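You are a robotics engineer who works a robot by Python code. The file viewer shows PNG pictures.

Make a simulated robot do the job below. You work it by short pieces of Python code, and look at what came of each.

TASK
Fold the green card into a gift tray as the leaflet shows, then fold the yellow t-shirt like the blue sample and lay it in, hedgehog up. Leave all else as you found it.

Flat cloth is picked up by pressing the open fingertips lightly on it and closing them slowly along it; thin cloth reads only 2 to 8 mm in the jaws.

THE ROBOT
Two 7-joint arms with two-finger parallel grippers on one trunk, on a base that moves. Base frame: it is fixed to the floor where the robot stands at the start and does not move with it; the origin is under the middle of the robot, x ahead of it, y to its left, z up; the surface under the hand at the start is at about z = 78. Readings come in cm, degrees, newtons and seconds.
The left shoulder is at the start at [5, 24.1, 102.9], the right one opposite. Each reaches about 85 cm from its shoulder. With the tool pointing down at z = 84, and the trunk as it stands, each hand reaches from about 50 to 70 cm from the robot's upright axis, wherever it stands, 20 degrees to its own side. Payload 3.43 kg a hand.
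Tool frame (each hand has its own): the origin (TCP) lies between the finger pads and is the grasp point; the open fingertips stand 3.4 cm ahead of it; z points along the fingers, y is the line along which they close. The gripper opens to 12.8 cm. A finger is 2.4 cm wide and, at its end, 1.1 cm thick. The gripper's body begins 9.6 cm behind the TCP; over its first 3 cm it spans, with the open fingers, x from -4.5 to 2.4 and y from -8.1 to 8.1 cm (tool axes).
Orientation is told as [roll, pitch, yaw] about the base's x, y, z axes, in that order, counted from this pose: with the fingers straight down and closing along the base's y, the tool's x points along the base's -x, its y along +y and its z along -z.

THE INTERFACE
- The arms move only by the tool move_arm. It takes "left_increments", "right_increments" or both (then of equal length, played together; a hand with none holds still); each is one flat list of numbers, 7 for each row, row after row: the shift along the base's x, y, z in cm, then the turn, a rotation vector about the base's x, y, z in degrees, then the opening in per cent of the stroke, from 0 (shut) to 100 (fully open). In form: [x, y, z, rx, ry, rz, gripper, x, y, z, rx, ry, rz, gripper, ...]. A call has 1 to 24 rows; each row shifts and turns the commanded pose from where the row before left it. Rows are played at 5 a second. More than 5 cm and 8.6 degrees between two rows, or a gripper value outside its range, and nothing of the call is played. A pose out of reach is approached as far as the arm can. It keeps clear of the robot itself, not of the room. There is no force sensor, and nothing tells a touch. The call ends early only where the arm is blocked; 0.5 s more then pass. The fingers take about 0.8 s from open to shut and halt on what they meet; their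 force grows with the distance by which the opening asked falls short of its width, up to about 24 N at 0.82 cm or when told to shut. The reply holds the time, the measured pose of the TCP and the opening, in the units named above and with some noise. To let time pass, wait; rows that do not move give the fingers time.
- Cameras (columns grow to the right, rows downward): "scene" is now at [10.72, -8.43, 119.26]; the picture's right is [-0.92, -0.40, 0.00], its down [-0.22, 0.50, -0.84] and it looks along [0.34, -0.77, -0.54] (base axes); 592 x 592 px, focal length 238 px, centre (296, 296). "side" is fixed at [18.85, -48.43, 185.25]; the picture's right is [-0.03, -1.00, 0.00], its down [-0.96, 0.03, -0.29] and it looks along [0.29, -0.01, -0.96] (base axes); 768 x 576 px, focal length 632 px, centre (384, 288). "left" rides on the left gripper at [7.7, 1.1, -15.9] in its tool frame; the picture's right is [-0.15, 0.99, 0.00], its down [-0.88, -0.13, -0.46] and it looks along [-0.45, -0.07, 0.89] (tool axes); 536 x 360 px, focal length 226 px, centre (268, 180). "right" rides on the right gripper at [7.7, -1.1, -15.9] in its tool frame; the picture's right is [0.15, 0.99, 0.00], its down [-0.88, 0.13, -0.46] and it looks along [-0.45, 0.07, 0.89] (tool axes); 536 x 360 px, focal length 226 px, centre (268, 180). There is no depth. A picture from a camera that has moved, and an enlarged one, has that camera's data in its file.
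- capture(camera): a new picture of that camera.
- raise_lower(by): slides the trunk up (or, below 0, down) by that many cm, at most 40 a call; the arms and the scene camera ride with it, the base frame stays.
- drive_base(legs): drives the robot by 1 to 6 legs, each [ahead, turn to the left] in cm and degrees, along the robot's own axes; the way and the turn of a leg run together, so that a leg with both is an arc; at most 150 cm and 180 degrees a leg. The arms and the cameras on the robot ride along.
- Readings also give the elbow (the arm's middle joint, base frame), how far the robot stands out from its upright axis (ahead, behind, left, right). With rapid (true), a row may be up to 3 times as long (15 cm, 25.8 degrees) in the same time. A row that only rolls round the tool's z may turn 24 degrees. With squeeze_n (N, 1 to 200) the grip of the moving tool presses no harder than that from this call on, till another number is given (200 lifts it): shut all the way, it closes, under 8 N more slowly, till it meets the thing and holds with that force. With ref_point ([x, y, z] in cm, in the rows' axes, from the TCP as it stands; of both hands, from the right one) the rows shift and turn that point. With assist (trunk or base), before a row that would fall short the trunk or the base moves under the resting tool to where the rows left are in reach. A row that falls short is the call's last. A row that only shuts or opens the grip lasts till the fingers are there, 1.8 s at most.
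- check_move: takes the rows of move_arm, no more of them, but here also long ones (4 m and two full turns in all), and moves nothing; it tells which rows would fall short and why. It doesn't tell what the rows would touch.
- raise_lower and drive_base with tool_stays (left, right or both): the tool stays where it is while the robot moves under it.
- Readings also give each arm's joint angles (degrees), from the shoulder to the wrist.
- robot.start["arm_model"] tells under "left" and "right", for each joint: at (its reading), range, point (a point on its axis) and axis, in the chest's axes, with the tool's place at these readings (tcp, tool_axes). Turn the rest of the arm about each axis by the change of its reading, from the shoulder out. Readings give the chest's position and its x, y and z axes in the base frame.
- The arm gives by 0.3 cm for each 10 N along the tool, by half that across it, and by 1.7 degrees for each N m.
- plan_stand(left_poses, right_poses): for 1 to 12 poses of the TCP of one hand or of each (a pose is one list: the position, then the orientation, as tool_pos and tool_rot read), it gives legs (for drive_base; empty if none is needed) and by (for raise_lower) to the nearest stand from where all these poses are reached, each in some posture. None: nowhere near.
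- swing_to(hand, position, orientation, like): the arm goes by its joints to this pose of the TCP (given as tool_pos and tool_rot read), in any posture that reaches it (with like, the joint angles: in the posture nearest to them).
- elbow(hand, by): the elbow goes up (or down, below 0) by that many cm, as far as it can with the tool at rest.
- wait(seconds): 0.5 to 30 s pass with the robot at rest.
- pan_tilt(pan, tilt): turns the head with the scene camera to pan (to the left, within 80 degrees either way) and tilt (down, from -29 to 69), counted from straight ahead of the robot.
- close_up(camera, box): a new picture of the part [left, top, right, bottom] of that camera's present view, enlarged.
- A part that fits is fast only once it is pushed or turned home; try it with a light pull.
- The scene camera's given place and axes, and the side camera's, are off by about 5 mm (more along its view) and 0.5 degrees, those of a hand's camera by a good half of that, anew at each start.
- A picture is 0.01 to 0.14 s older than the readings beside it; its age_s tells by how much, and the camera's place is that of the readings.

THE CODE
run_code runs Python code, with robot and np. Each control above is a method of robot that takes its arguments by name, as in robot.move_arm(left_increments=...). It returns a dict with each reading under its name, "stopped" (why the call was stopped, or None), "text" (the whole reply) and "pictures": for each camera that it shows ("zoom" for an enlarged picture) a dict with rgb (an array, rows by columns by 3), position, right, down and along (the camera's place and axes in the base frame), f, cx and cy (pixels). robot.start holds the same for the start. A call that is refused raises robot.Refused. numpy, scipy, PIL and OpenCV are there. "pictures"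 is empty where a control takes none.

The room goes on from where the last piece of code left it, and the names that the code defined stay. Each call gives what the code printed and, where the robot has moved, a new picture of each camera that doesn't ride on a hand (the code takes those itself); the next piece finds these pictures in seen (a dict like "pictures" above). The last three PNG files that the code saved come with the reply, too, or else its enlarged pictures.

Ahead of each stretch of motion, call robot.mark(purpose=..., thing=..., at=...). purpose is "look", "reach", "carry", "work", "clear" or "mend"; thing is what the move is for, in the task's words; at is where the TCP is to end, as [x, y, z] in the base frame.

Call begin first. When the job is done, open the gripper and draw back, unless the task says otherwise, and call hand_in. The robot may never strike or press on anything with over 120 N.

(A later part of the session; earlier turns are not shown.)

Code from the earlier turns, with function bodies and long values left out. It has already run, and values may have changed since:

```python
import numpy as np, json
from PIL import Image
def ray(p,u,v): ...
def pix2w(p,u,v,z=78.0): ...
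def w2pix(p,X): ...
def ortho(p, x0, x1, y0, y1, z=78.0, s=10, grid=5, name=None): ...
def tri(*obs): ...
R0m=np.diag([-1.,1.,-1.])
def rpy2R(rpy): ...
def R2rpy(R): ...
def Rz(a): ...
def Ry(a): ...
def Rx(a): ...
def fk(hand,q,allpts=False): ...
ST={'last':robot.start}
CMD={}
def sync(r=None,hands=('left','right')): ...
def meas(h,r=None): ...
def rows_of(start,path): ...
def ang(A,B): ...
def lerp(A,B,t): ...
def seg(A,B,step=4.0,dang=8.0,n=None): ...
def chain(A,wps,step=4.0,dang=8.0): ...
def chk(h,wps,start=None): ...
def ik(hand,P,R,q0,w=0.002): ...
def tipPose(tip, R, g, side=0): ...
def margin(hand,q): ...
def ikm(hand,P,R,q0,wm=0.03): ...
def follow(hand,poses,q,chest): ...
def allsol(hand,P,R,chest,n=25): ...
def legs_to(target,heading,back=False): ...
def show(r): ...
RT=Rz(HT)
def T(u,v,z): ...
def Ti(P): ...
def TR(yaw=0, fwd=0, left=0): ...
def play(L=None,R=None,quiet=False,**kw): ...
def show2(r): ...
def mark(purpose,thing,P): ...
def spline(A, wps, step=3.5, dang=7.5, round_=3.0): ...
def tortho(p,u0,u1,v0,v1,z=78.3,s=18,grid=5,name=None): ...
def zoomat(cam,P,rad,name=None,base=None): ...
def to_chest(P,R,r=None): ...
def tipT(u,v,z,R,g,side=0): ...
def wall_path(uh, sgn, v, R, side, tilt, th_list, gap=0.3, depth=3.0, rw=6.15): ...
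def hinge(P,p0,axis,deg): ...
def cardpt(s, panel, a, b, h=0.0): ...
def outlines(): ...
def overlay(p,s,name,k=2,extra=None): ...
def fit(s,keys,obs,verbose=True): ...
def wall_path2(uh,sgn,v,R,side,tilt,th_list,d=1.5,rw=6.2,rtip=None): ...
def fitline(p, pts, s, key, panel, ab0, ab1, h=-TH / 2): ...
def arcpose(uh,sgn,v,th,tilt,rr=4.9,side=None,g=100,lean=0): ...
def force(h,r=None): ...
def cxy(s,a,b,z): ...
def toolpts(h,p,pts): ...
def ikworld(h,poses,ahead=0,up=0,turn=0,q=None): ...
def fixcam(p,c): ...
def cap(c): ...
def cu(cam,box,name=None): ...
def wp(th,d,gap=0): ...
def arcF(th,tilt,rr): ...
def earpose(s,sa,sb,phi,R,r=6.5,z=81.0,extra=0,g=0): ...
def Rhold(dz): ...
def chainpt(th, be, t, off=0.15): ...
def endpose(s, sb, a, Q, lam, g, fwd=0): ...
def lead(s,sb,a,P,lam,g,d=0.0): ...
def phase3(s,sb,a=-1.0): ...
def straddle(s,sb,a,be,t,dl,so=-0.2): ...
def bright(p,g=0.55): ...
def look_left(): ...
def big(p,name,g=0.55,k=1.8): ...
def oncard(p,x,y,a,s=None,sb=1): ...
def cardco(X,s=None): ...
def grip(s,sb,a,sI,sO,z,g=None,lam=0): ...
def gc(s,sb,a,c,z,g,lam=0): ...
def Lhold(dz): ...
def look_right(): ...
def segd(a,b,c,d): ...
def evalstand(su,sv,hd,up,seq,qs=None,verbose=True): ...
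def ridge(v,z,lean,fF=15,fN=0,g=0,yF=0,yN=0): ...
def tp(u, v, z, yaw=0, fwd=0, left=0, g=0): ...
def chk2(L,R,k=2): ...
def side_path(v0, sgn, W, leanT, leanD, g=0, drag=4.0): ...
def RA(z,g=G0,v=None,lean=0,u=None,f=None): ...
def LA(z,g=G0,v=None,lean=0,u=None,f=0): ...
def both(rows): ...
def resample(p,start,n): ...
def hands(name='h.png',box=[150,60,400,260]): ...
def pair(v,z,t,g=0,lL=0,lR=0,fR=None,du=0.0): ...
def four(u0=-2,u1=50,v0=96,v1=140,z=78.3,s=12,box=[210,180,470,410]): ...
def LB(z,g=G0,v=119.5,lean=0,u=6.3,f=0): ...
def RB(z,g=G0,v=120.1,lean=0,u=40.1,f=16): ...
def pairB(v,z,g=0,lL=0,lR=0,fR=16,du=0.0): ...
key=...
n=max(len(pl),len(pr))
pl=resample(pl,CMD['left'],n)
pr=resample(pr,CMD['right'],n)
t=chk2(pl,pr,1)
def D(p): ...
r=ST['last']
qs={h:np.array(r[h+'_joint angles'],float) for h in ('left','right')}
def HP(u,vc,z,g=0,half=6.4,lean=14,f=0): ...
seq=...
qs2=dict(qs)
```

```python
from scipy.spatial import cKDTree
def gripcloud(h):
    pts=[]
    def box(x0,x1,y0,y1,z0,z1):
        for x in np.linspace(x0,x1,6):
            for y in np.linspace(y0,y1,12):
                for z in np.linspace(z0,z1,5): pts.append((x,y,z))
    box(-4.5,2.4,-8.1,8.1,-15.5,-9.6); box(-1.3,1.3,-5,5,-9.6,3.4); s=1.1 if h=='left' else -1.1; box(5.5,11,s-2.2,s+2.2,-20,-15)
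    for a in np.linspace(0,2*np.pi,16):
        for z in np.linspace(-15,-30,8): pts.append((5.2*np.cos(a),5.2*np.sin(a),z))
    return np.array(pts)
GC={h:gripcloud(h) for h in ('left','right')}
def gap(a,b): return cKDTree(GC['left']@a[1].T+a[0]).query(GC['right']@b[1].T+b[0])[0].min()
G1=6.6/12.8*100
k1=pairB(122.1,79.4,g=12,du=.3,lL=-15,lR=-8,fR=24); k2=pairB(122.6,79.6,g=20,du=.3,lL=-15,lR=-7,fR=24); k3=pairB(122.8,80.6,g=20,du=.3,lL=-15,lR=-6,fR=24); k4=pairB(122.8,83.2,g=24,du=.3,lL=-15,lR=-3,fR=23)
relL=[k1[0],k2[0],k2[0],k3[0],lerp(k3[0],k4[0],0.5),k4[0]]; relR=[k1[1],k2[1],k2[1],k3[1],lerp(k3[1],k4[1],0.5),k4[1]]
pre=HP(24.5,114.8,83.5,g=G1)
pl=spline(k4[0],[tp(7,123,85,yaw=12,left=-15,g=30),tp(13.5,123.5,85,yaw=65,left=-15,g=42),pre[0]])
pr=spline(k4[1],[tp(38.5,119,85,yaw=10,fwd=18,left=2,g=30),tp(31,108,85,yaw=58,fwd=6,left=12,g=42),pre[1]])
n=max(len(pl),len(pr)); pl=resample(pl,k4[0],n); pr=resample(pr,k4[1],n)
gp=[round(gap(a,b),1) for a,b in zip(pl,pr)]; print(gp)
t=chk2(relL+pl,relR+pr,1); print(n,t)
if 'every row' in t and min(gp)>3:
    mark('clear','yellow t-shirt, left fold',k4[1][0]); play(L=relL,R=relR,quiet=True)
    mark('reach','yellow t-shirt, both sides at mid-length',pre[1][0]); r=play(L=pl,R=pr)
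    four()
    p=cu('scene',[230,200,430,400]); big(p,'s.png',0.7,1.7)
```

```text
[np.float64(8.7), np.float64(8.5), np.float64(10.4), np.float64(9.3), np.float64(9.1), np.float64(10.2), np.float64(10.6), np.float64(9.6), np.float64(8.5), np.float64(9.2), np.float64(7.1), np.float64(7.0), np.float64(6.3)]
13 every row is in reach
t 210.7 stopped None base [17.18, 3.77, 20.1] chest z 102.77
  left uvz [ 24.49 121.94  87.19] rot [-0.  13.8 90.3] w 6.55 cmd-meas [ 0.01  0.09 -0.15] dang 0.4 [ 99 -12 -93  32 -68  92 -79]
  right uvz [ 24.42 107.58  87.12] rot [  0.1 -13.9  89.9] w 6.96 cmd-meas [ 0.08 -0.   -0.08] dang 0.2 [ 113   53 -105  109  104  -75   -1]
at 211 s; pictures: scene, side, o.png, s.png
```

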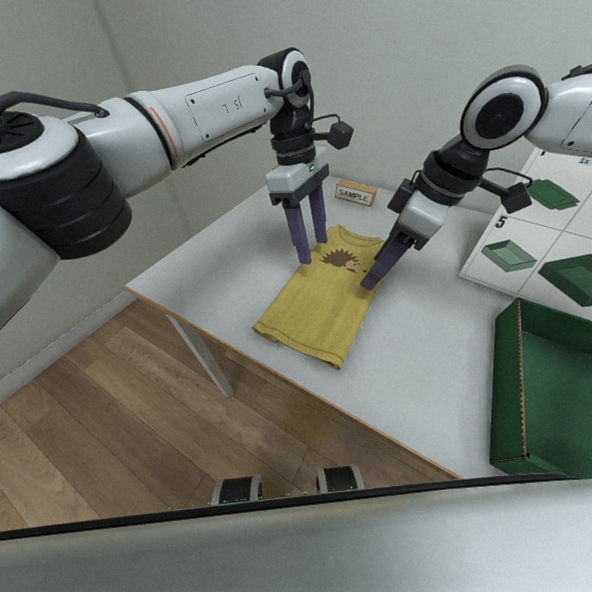

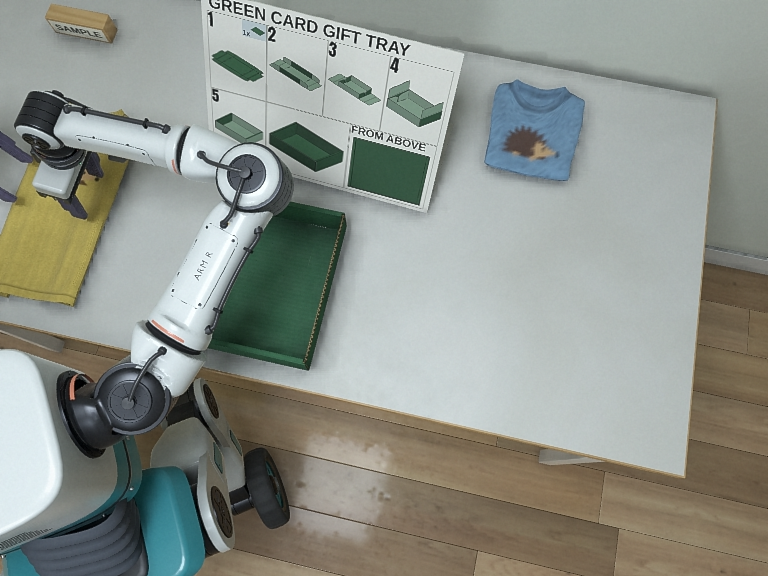

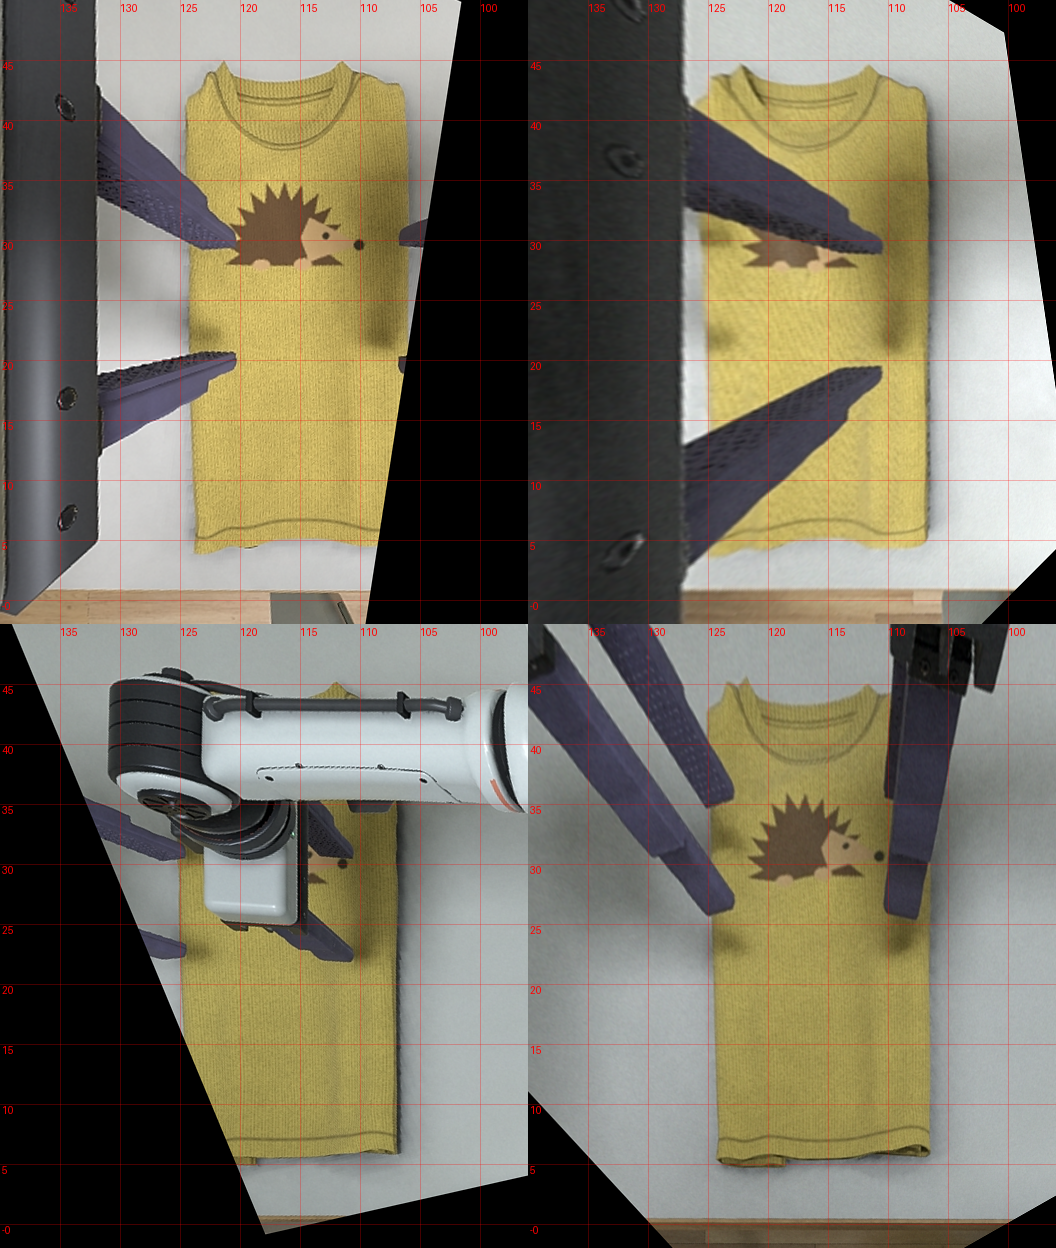

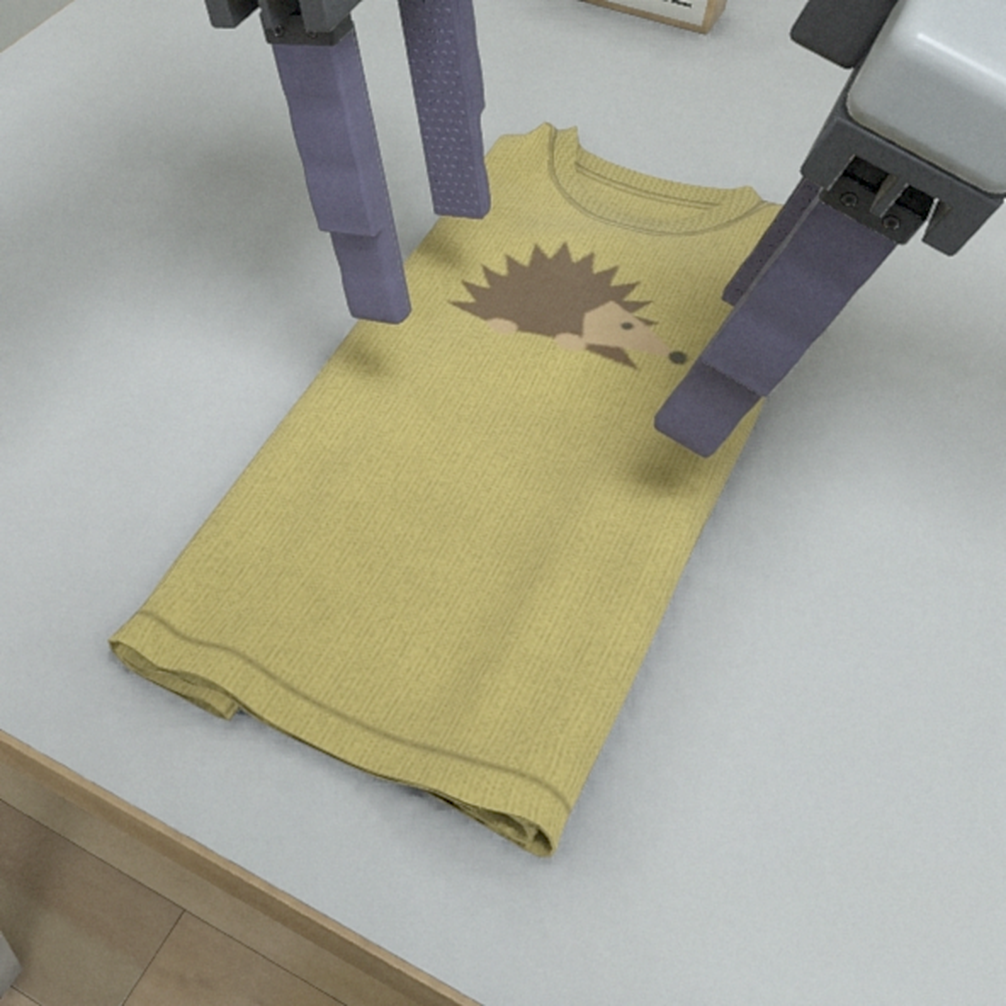

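```python
mark('reach','yellow t-shirt, both sides at mid-length',CMD['right'][0])
r=robot.drive_base(legs=[[0,-42]],tool_stays='both'); ST['last']=r; print(r['stopped']); show2(r); sync(r)
x,y,h=r['robot x, y, heading']; print(Ti([x,y,0]),h+14.5)
I1=tortho(cap('left'),-2,50,96,134,z=78.8,s=14); I2=tortho(cap('right'),-2,50,96,134,z=78.8,s=14)
Image.fromarray(np.hstack([np.array(I1),np.array(I2)])).save('o.png')
p=cu('side',[170,170,370,380]); tortho(p,-2,36,58,92,z=84.6,s=24,grid=2,name='t.png')
```

```text
None
t 217.6 stopped None base [17.42, 4.08, -22.8] chest z 102.86
  left uvz [ 24.75 121.27  87.15] rot [-0.3 14.  89.1] w 6.55 cmd-meas [-0.25  0.75 -0.11] dang 0.9 [106  65 -98 100 -72  86 -47]
  right uvz [ 24.52 106.92  87.05] rot [  0.2 -14.   89. ] w 6.65 cmd-meas [-0.02  0.66 -0.01] dang 1.0 [102 -11 -95  56 111 -79 -32]
[-24.8   98.09   0.  ] -8.3
at 218 s; pictures: scene, side, o.png, t.png
```

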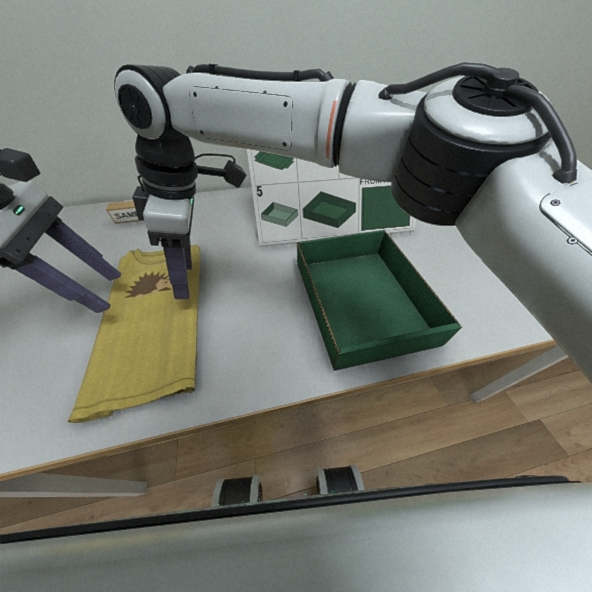

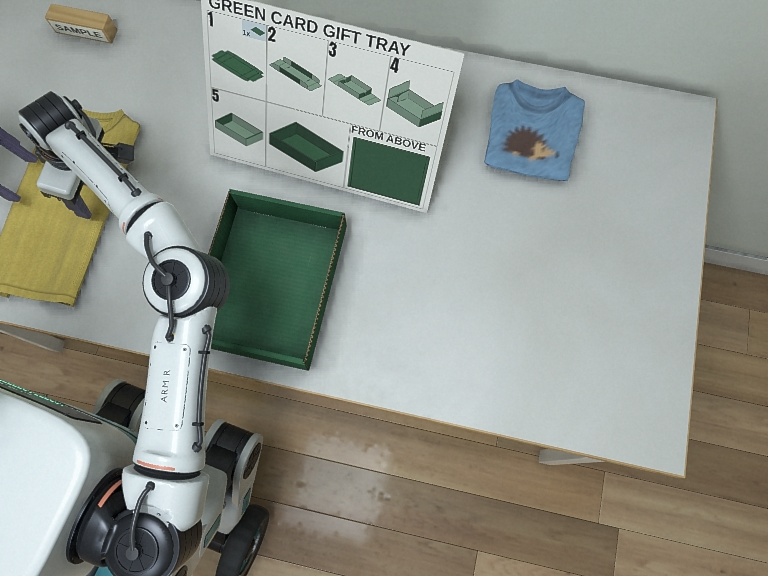

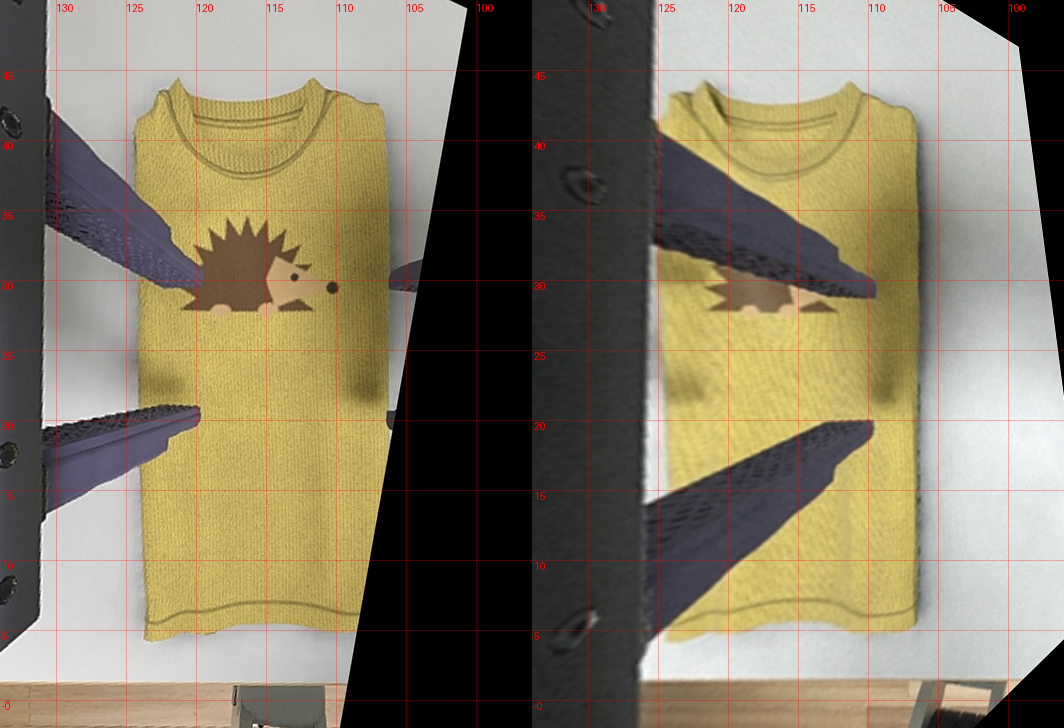

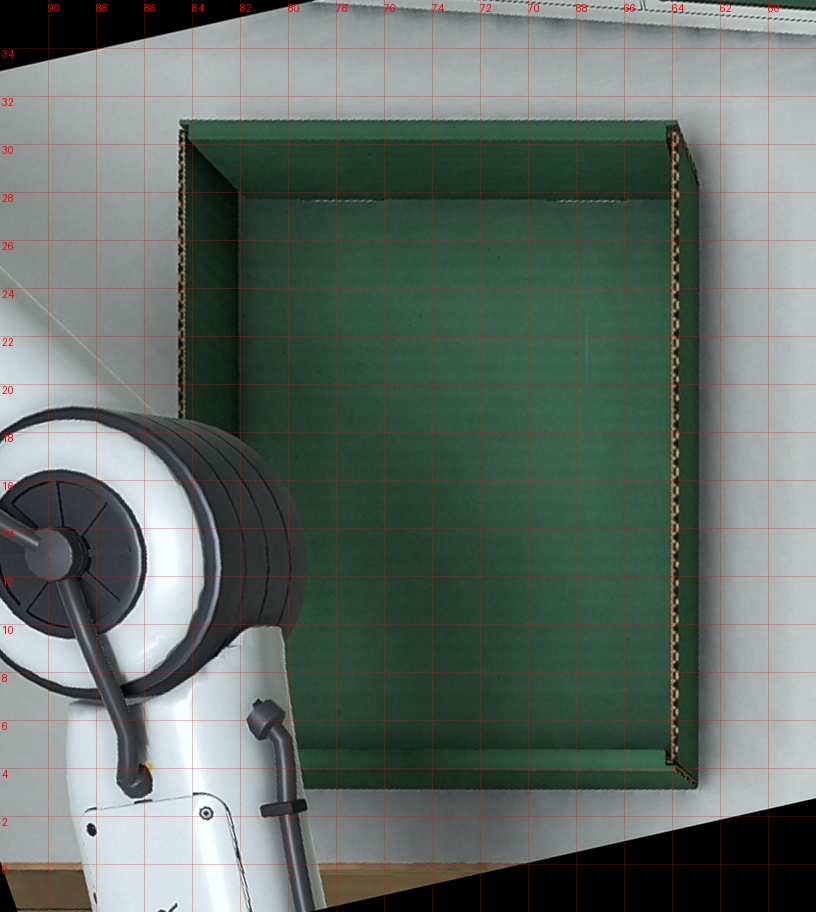

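```python
p=cu('scene',[285,215,475,385]); big(p,'s.png',0.5,1.7)
q=cu('scene',[300,235,400,285]); big(q,'a.png',0.45,1.9)
I1=tortho(p,-2,36,58,92,z=84.6,s=15,grid=2); I2=tortho(p,-2,36,58,92,z=78.4,s=15,grid=2)
Image.fromarray(np.hstack([np.array(I1),np.array(I2)])).save('t.png')
```

```text
at 218 s; pictures: s.png, a.png, t.png
```

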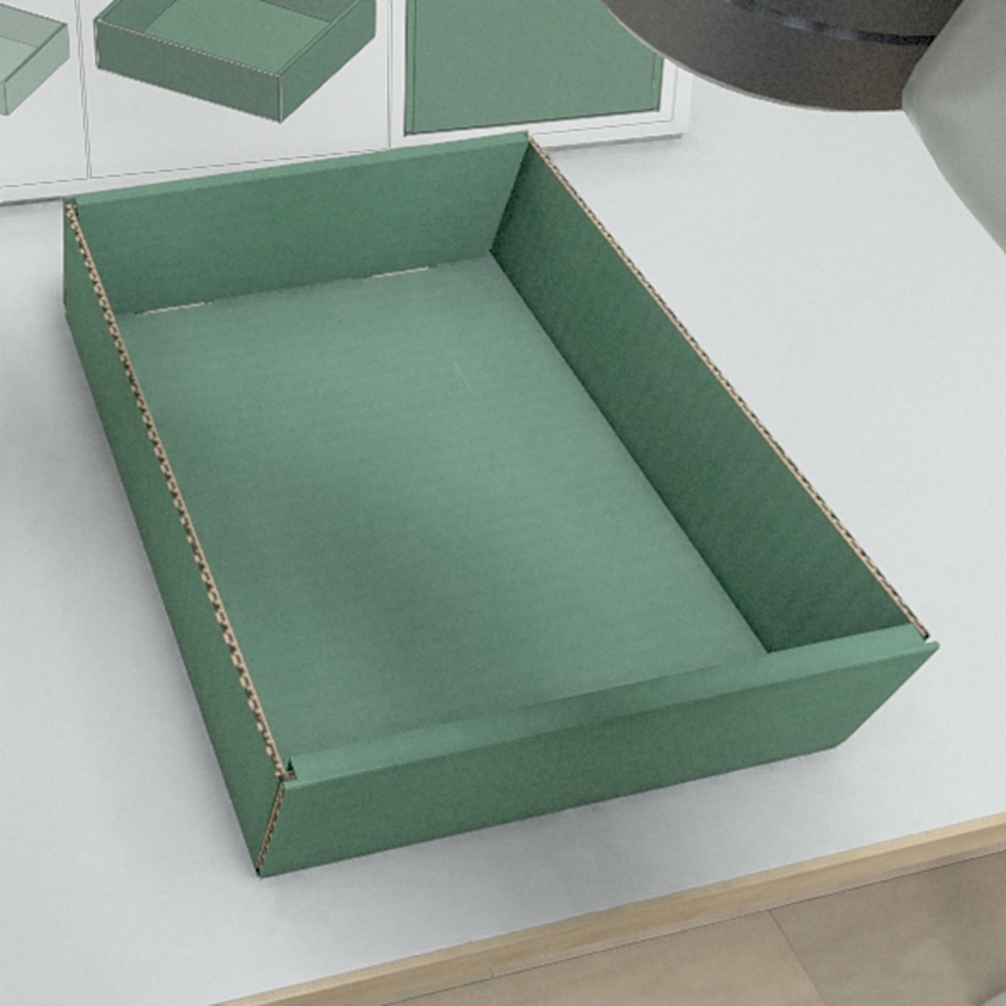

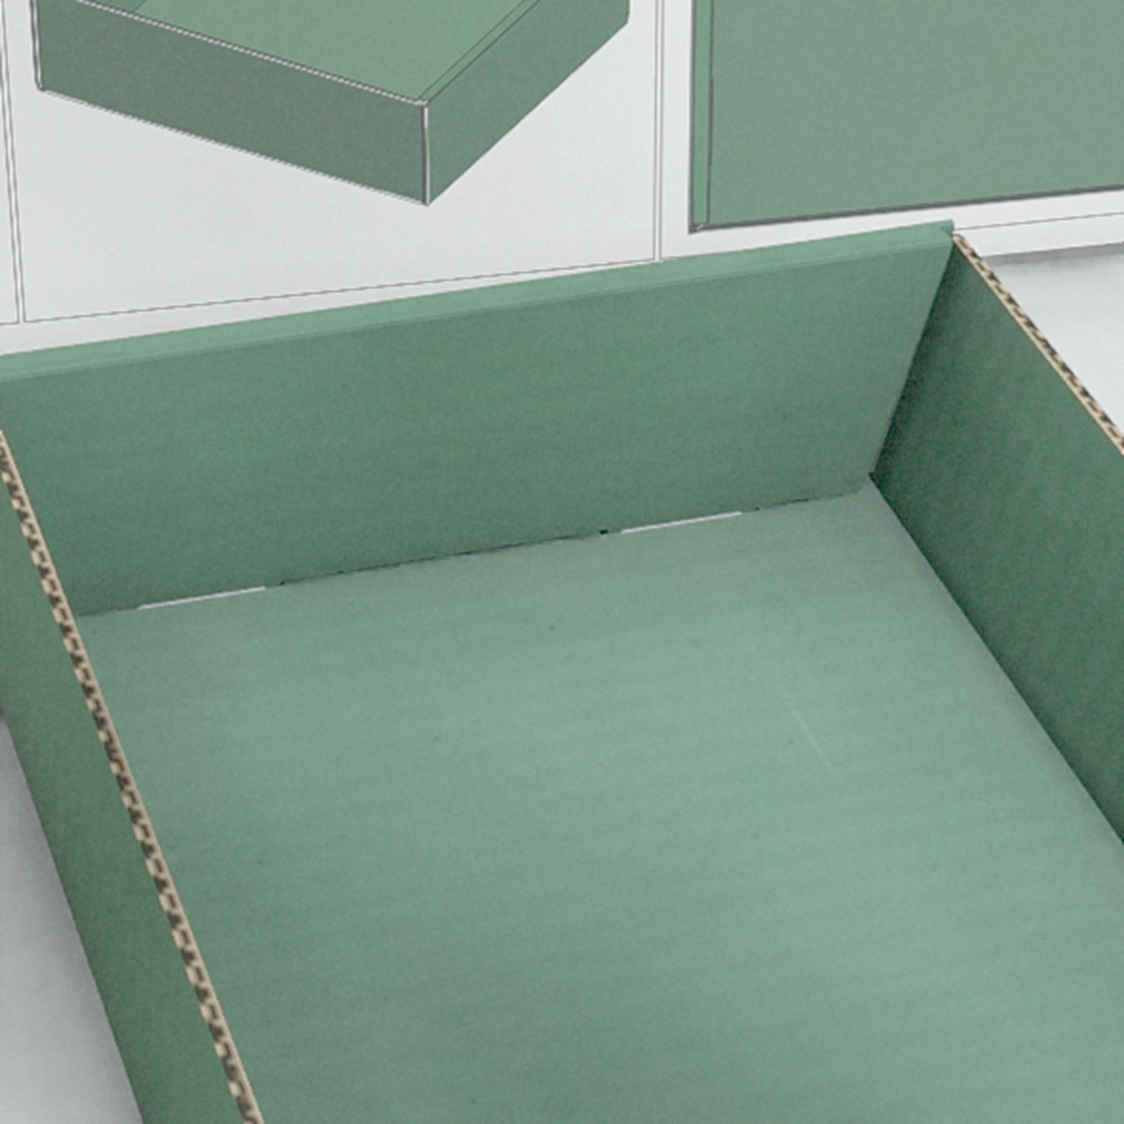

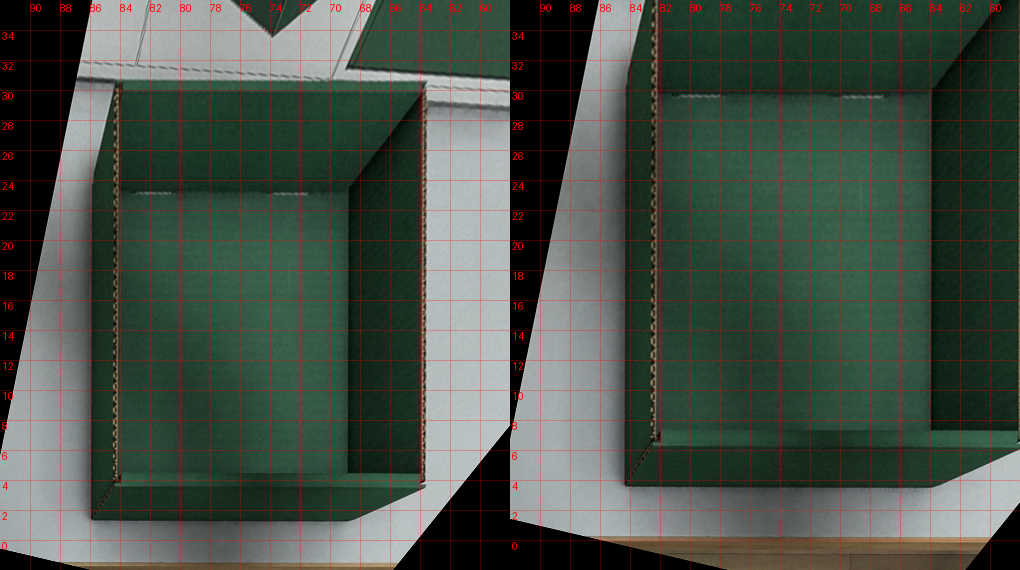

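```python
UM,VC=24.1,115.2
def H2(z,g=G1,u=UM,v=VC,**k): 
    k.setdefault('half',6.2); return HP(u,v,z,g=g,**k)
dn=[82,80.3,79.2,78.5]
gs=[G1]+list(np.linspace(G1,0,10)[1:])+[0]
P=[H2(z) for z in dn]+[H2(78.13,g=g) for g in gs]
print(gap(*P[-1]),chk2([p[0] for p in P],[p[1] for p in P],1))
mark('work','yellow t-shirt, pinch both sides at mid-length',P[-1][1][0])
r=play(L=[p[0] for p in P],R=[p[1] for p in P])
print(force('left'),force('right'))
a=cap('left'); b=cap('right')
im=np.vstack([bright(a,0.7)['rgb'],bright(b,0.7)['rgb']]); Image.fromarray(im).resize((964,1296),Image.LANCZOS).save('h.png')
p=cu('scene',[50,240,230,430]); big(p,'s.png',0.7,1.7)
b=cu('right',[215,110,325,190]); big(b,'a.png',0.7,1.6)
```

```text
5.871192558569838 every row is in reach
t 223.0 stopped None base [17.42, 4.08, -22.8] chest z 102.86
  left uvz [ 24.1  122.2   82.02] rot [-0.3 14.3 89.7] w 0.79 cmd-meas [-0.    0.03 -0.35] dang 0.5 [100  68 -99 103 -76  80 -49]
  right uvz [ 24.06 108.21  82.  ] rot [ -0.2 -14.2  90.1] w 0.77 cmd-meas [ 0.04 -0.03 -0.33] dang 0.3 [ 97 -12 -97  56 107 -75 -32]
[ 0.18 -4.44 12.55] [-2.47  4.81 11.9 ]
at 223 s; pictures: scene, side, h.png, s.png, a.png
```

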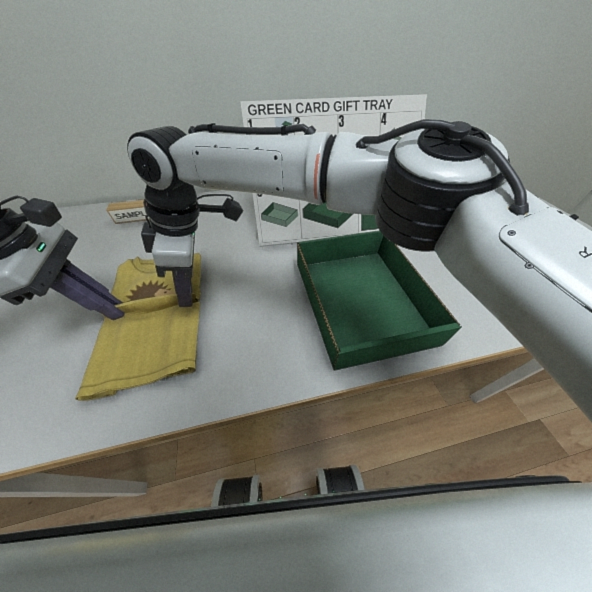

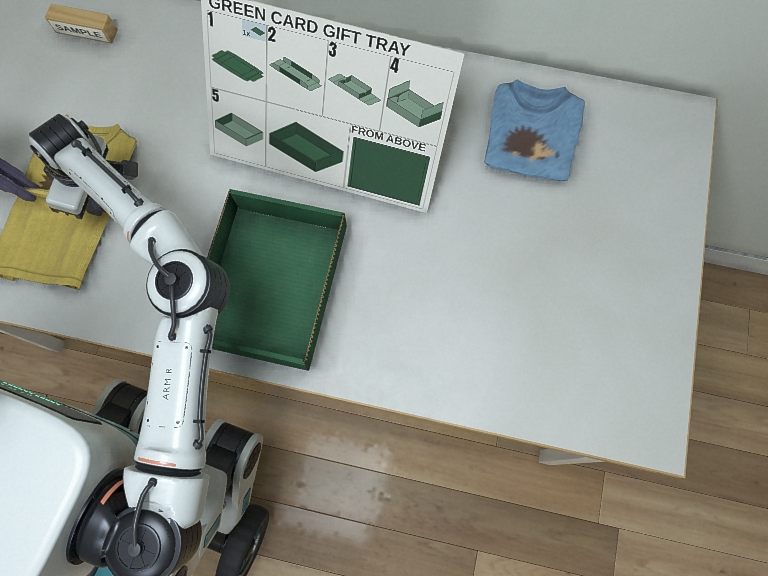

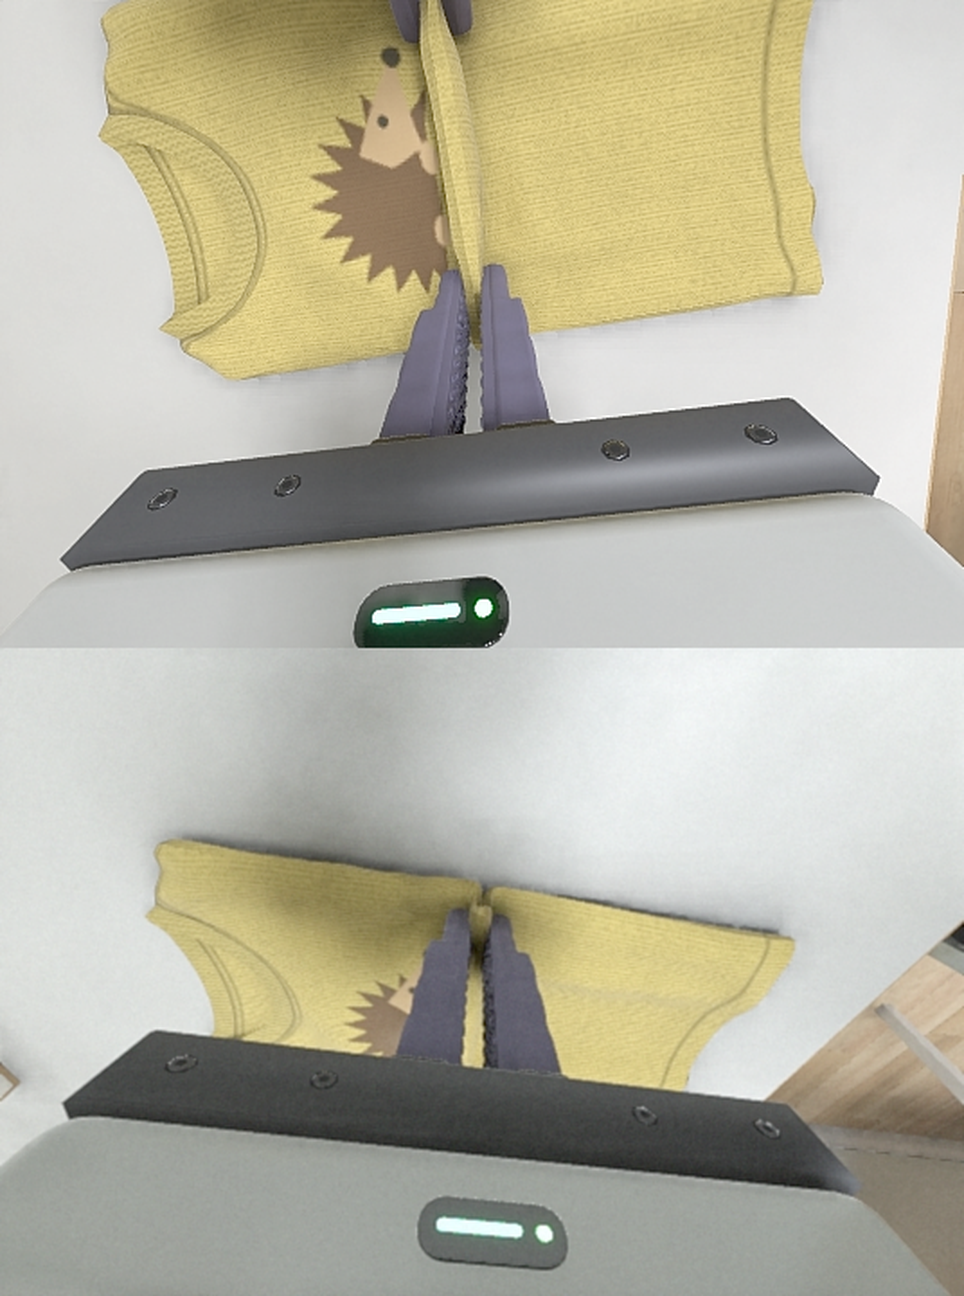

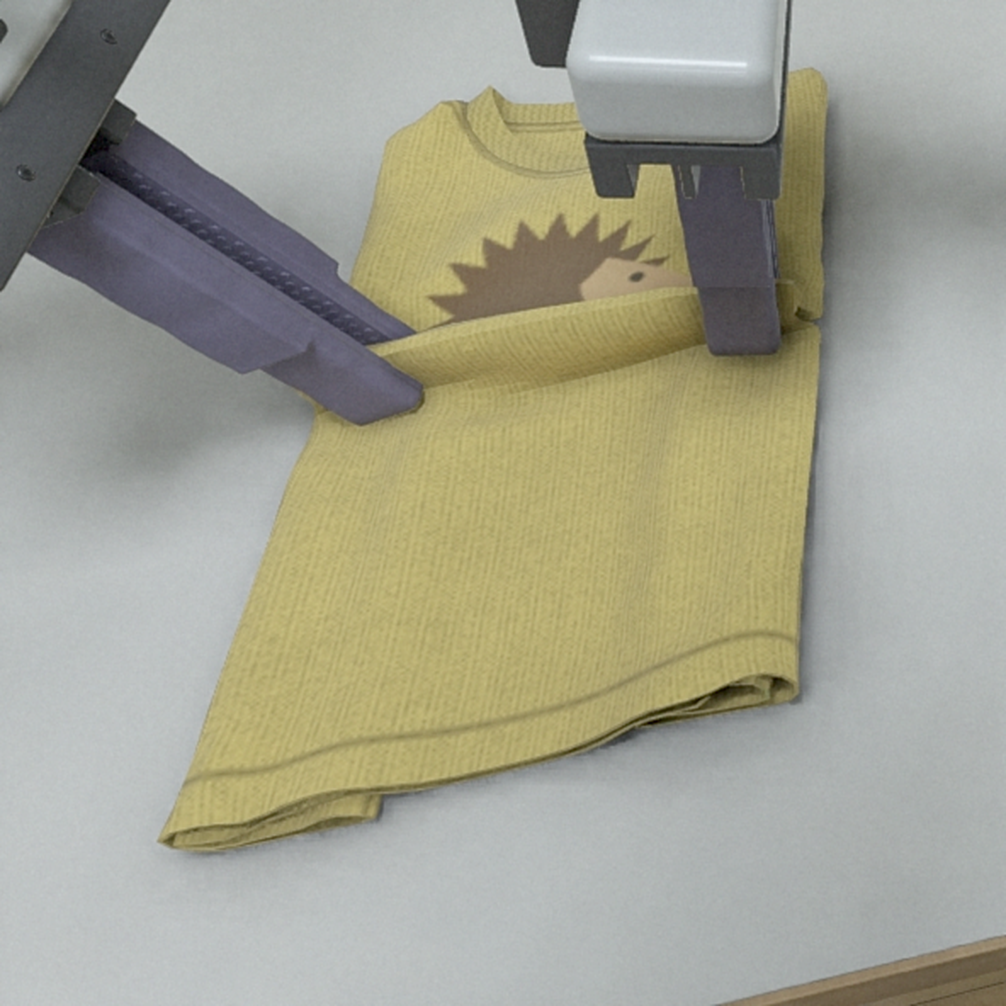

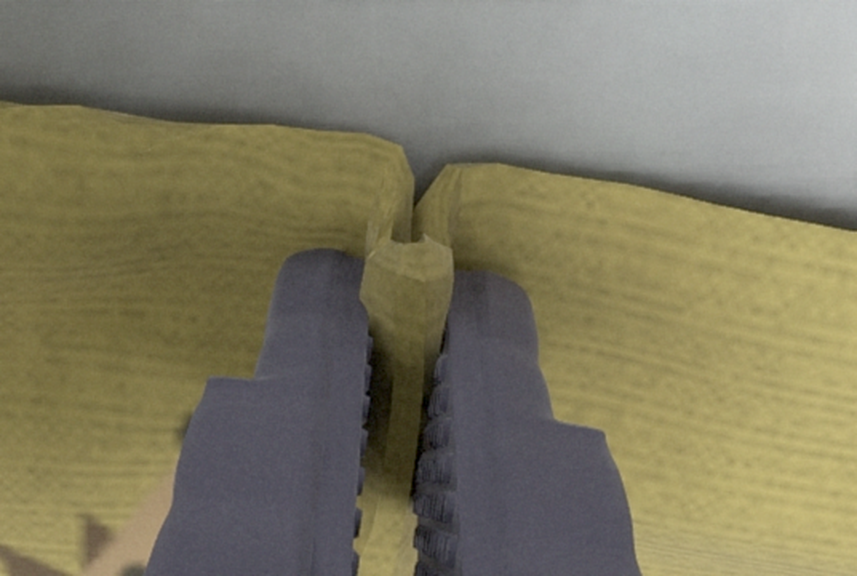

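```python
mark('carry','yellow t-shirt, lift by its middle',CMD['right'][0]+[0,0,9])
r=robot.raise_lower(by=9); ST['last']=r; print(r['stopped']); show2(r); sync(r)
a=cap('left'); b=cap('right')
im=np.vstack([bright(a,0.7)['rgb'],bright(b,0.7)['rgb']]); Image.fromarray(im).resize((964,1296),Image.LANCZOS).save('h.png')
p=cu('scene',[50,240,230,430]); big(p,'s.png',0.7,1.7)
b=cu('right',[190,70,350,190]); big(b,'a.png',0.7,1.6)
```

```text
None
t 224.6 stopped None base [17.42, 4.08, -22.8] chest z 111.89
  left uvz [ 24.13 122.2   90.58] rot [-0.2 14.1 89.8] w 0.77 cmd-meas [-0.03  0.02 -8.91] dang 0.3 [ 101   68 -100  103  -76   79  -49]
  right uvz [ 24.1  108.2   90.65] rot [  0.  -13.9  90.1] w 0.77 cmd-meas [ 0.   -0.02 -8.98] dang 0.1 [ 97 -13 -98  56 108 -74 -32]
at 225 s; pictures: scene, side, h.png, s.png, a.png
```

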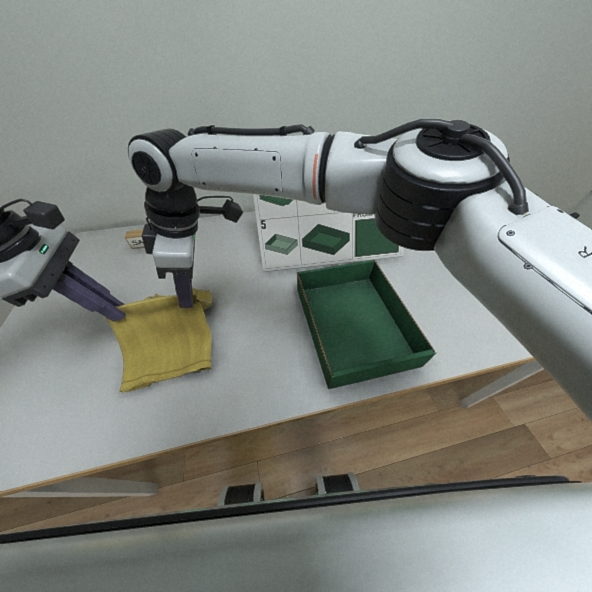

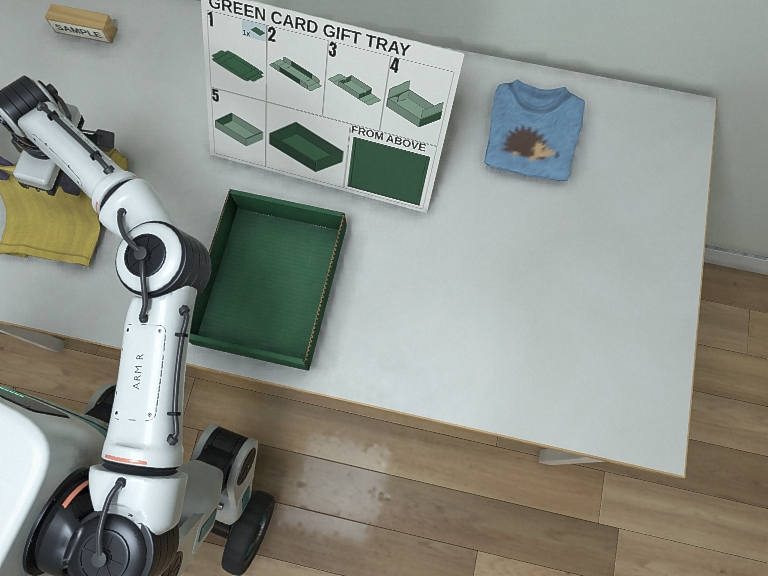

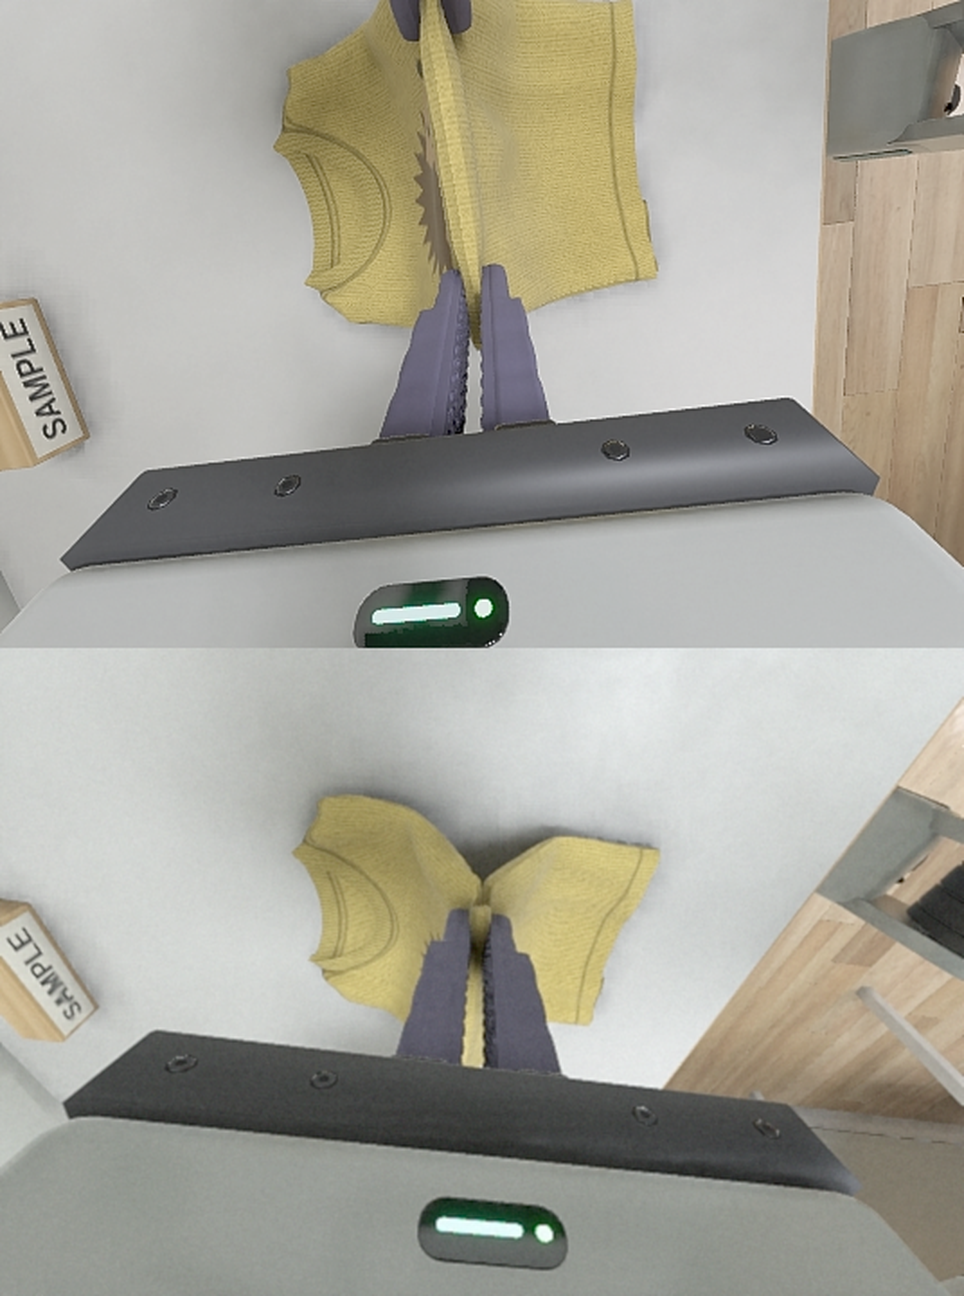

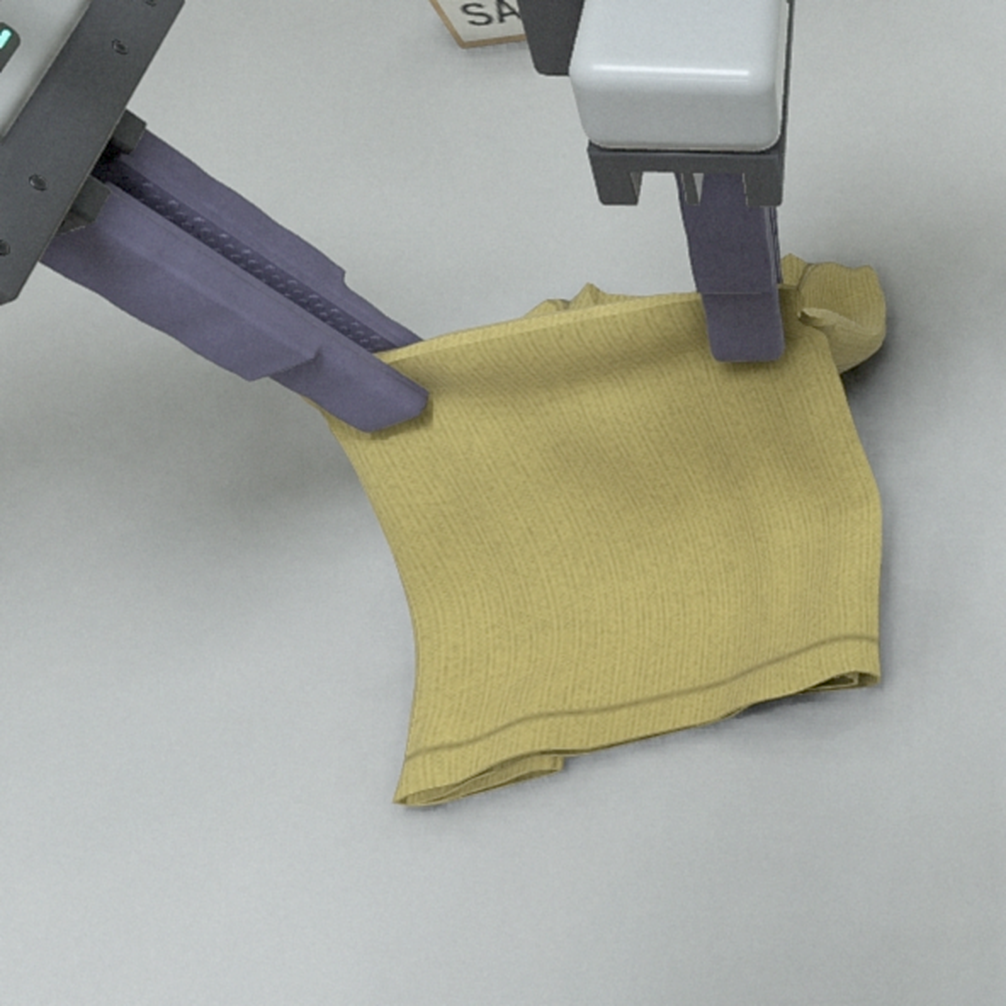

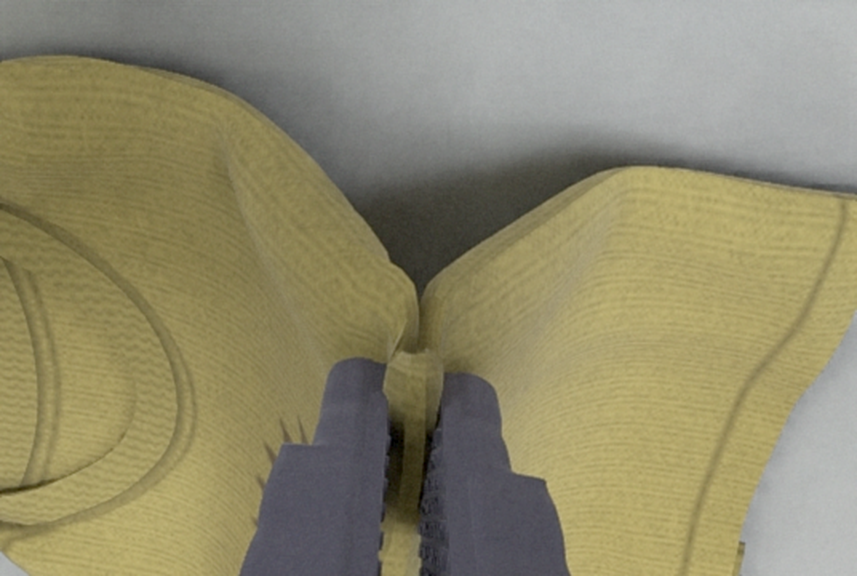

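```python
def path2(keys,step=2.5,rnd=3.0):
    pl=spline(CMD['left'],[k[0] for k in keys],step=step,round_=rnd); pr=spline(CMD['right'],[k[1] for k in keys],step=step,round_=rnd)
    n=max(len(pl),len(pr)); return resample(pl,CMD['left'],n),resample(pr,CMD['right'],n)
keys=[H2(97,g=0,half=6.25),H2(103.5,g=0,v=106,u=24.5,half=6.25)]
pl,pr=path2(keys,step=2.0,rnd=5)
ex=[H2(105,g=0,v=94,u=25),H2(105,g=0,v=74,u=26.5),H2(97,g=0,v=74,u=27),H2(89,g=0,v=74,u=18,f=5),H2(80.5,g=0,v=74,u=9.5,f=12),H2(90,g=0,v=74,u=9,f=5)]
t=chk2(pl+[e[0] for e in ex],pr+[e[1] for e in ex],1); print(len(pl),t)
if 'every row' in t:
    mark('carry','yellow t-shirt, to the gift tray',ex[1][1][0])
    r=play(L=pl,R=pr)
    a=cap('left'); b=cap('right')
    im=np.vstack([bright(a,0.7)['rgb'],bright(b,0.7)['rgb']]); Image.fromarray(im).resize((964,1296),Image.LANCZOS).save('h.png')
    p=cu('scene',[90,170,300,380]); big(p,'s.png',0.7,1.7)
    b=cu('right',[190,70,350,190]); big(b,'a.png',0.7,1.6)
```

```text
11 every row is in reach
t 227.9 stopped None base [17.42, 4.08, -22.8] chest z 111.92
  left uvz [ 24.5  113.12 107.08] rot [ 0.2 14.1 89.9] w 0.77 cmd-meas [ 0.   -0.04 -0.04] dang 0.3 [115  50 -92  93 -64  95 -35]
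  right uvz [ 24.54  98.9  107.07] rot [  0.  -13.9  90.1] w 0.77 cmd-meas [-0.04  0.02 -0.03] dang 0.1 [111   0 -89  60 116 -91 -36]
at 228 s; pictures: scene, side, h.png, s.png, a.png
```

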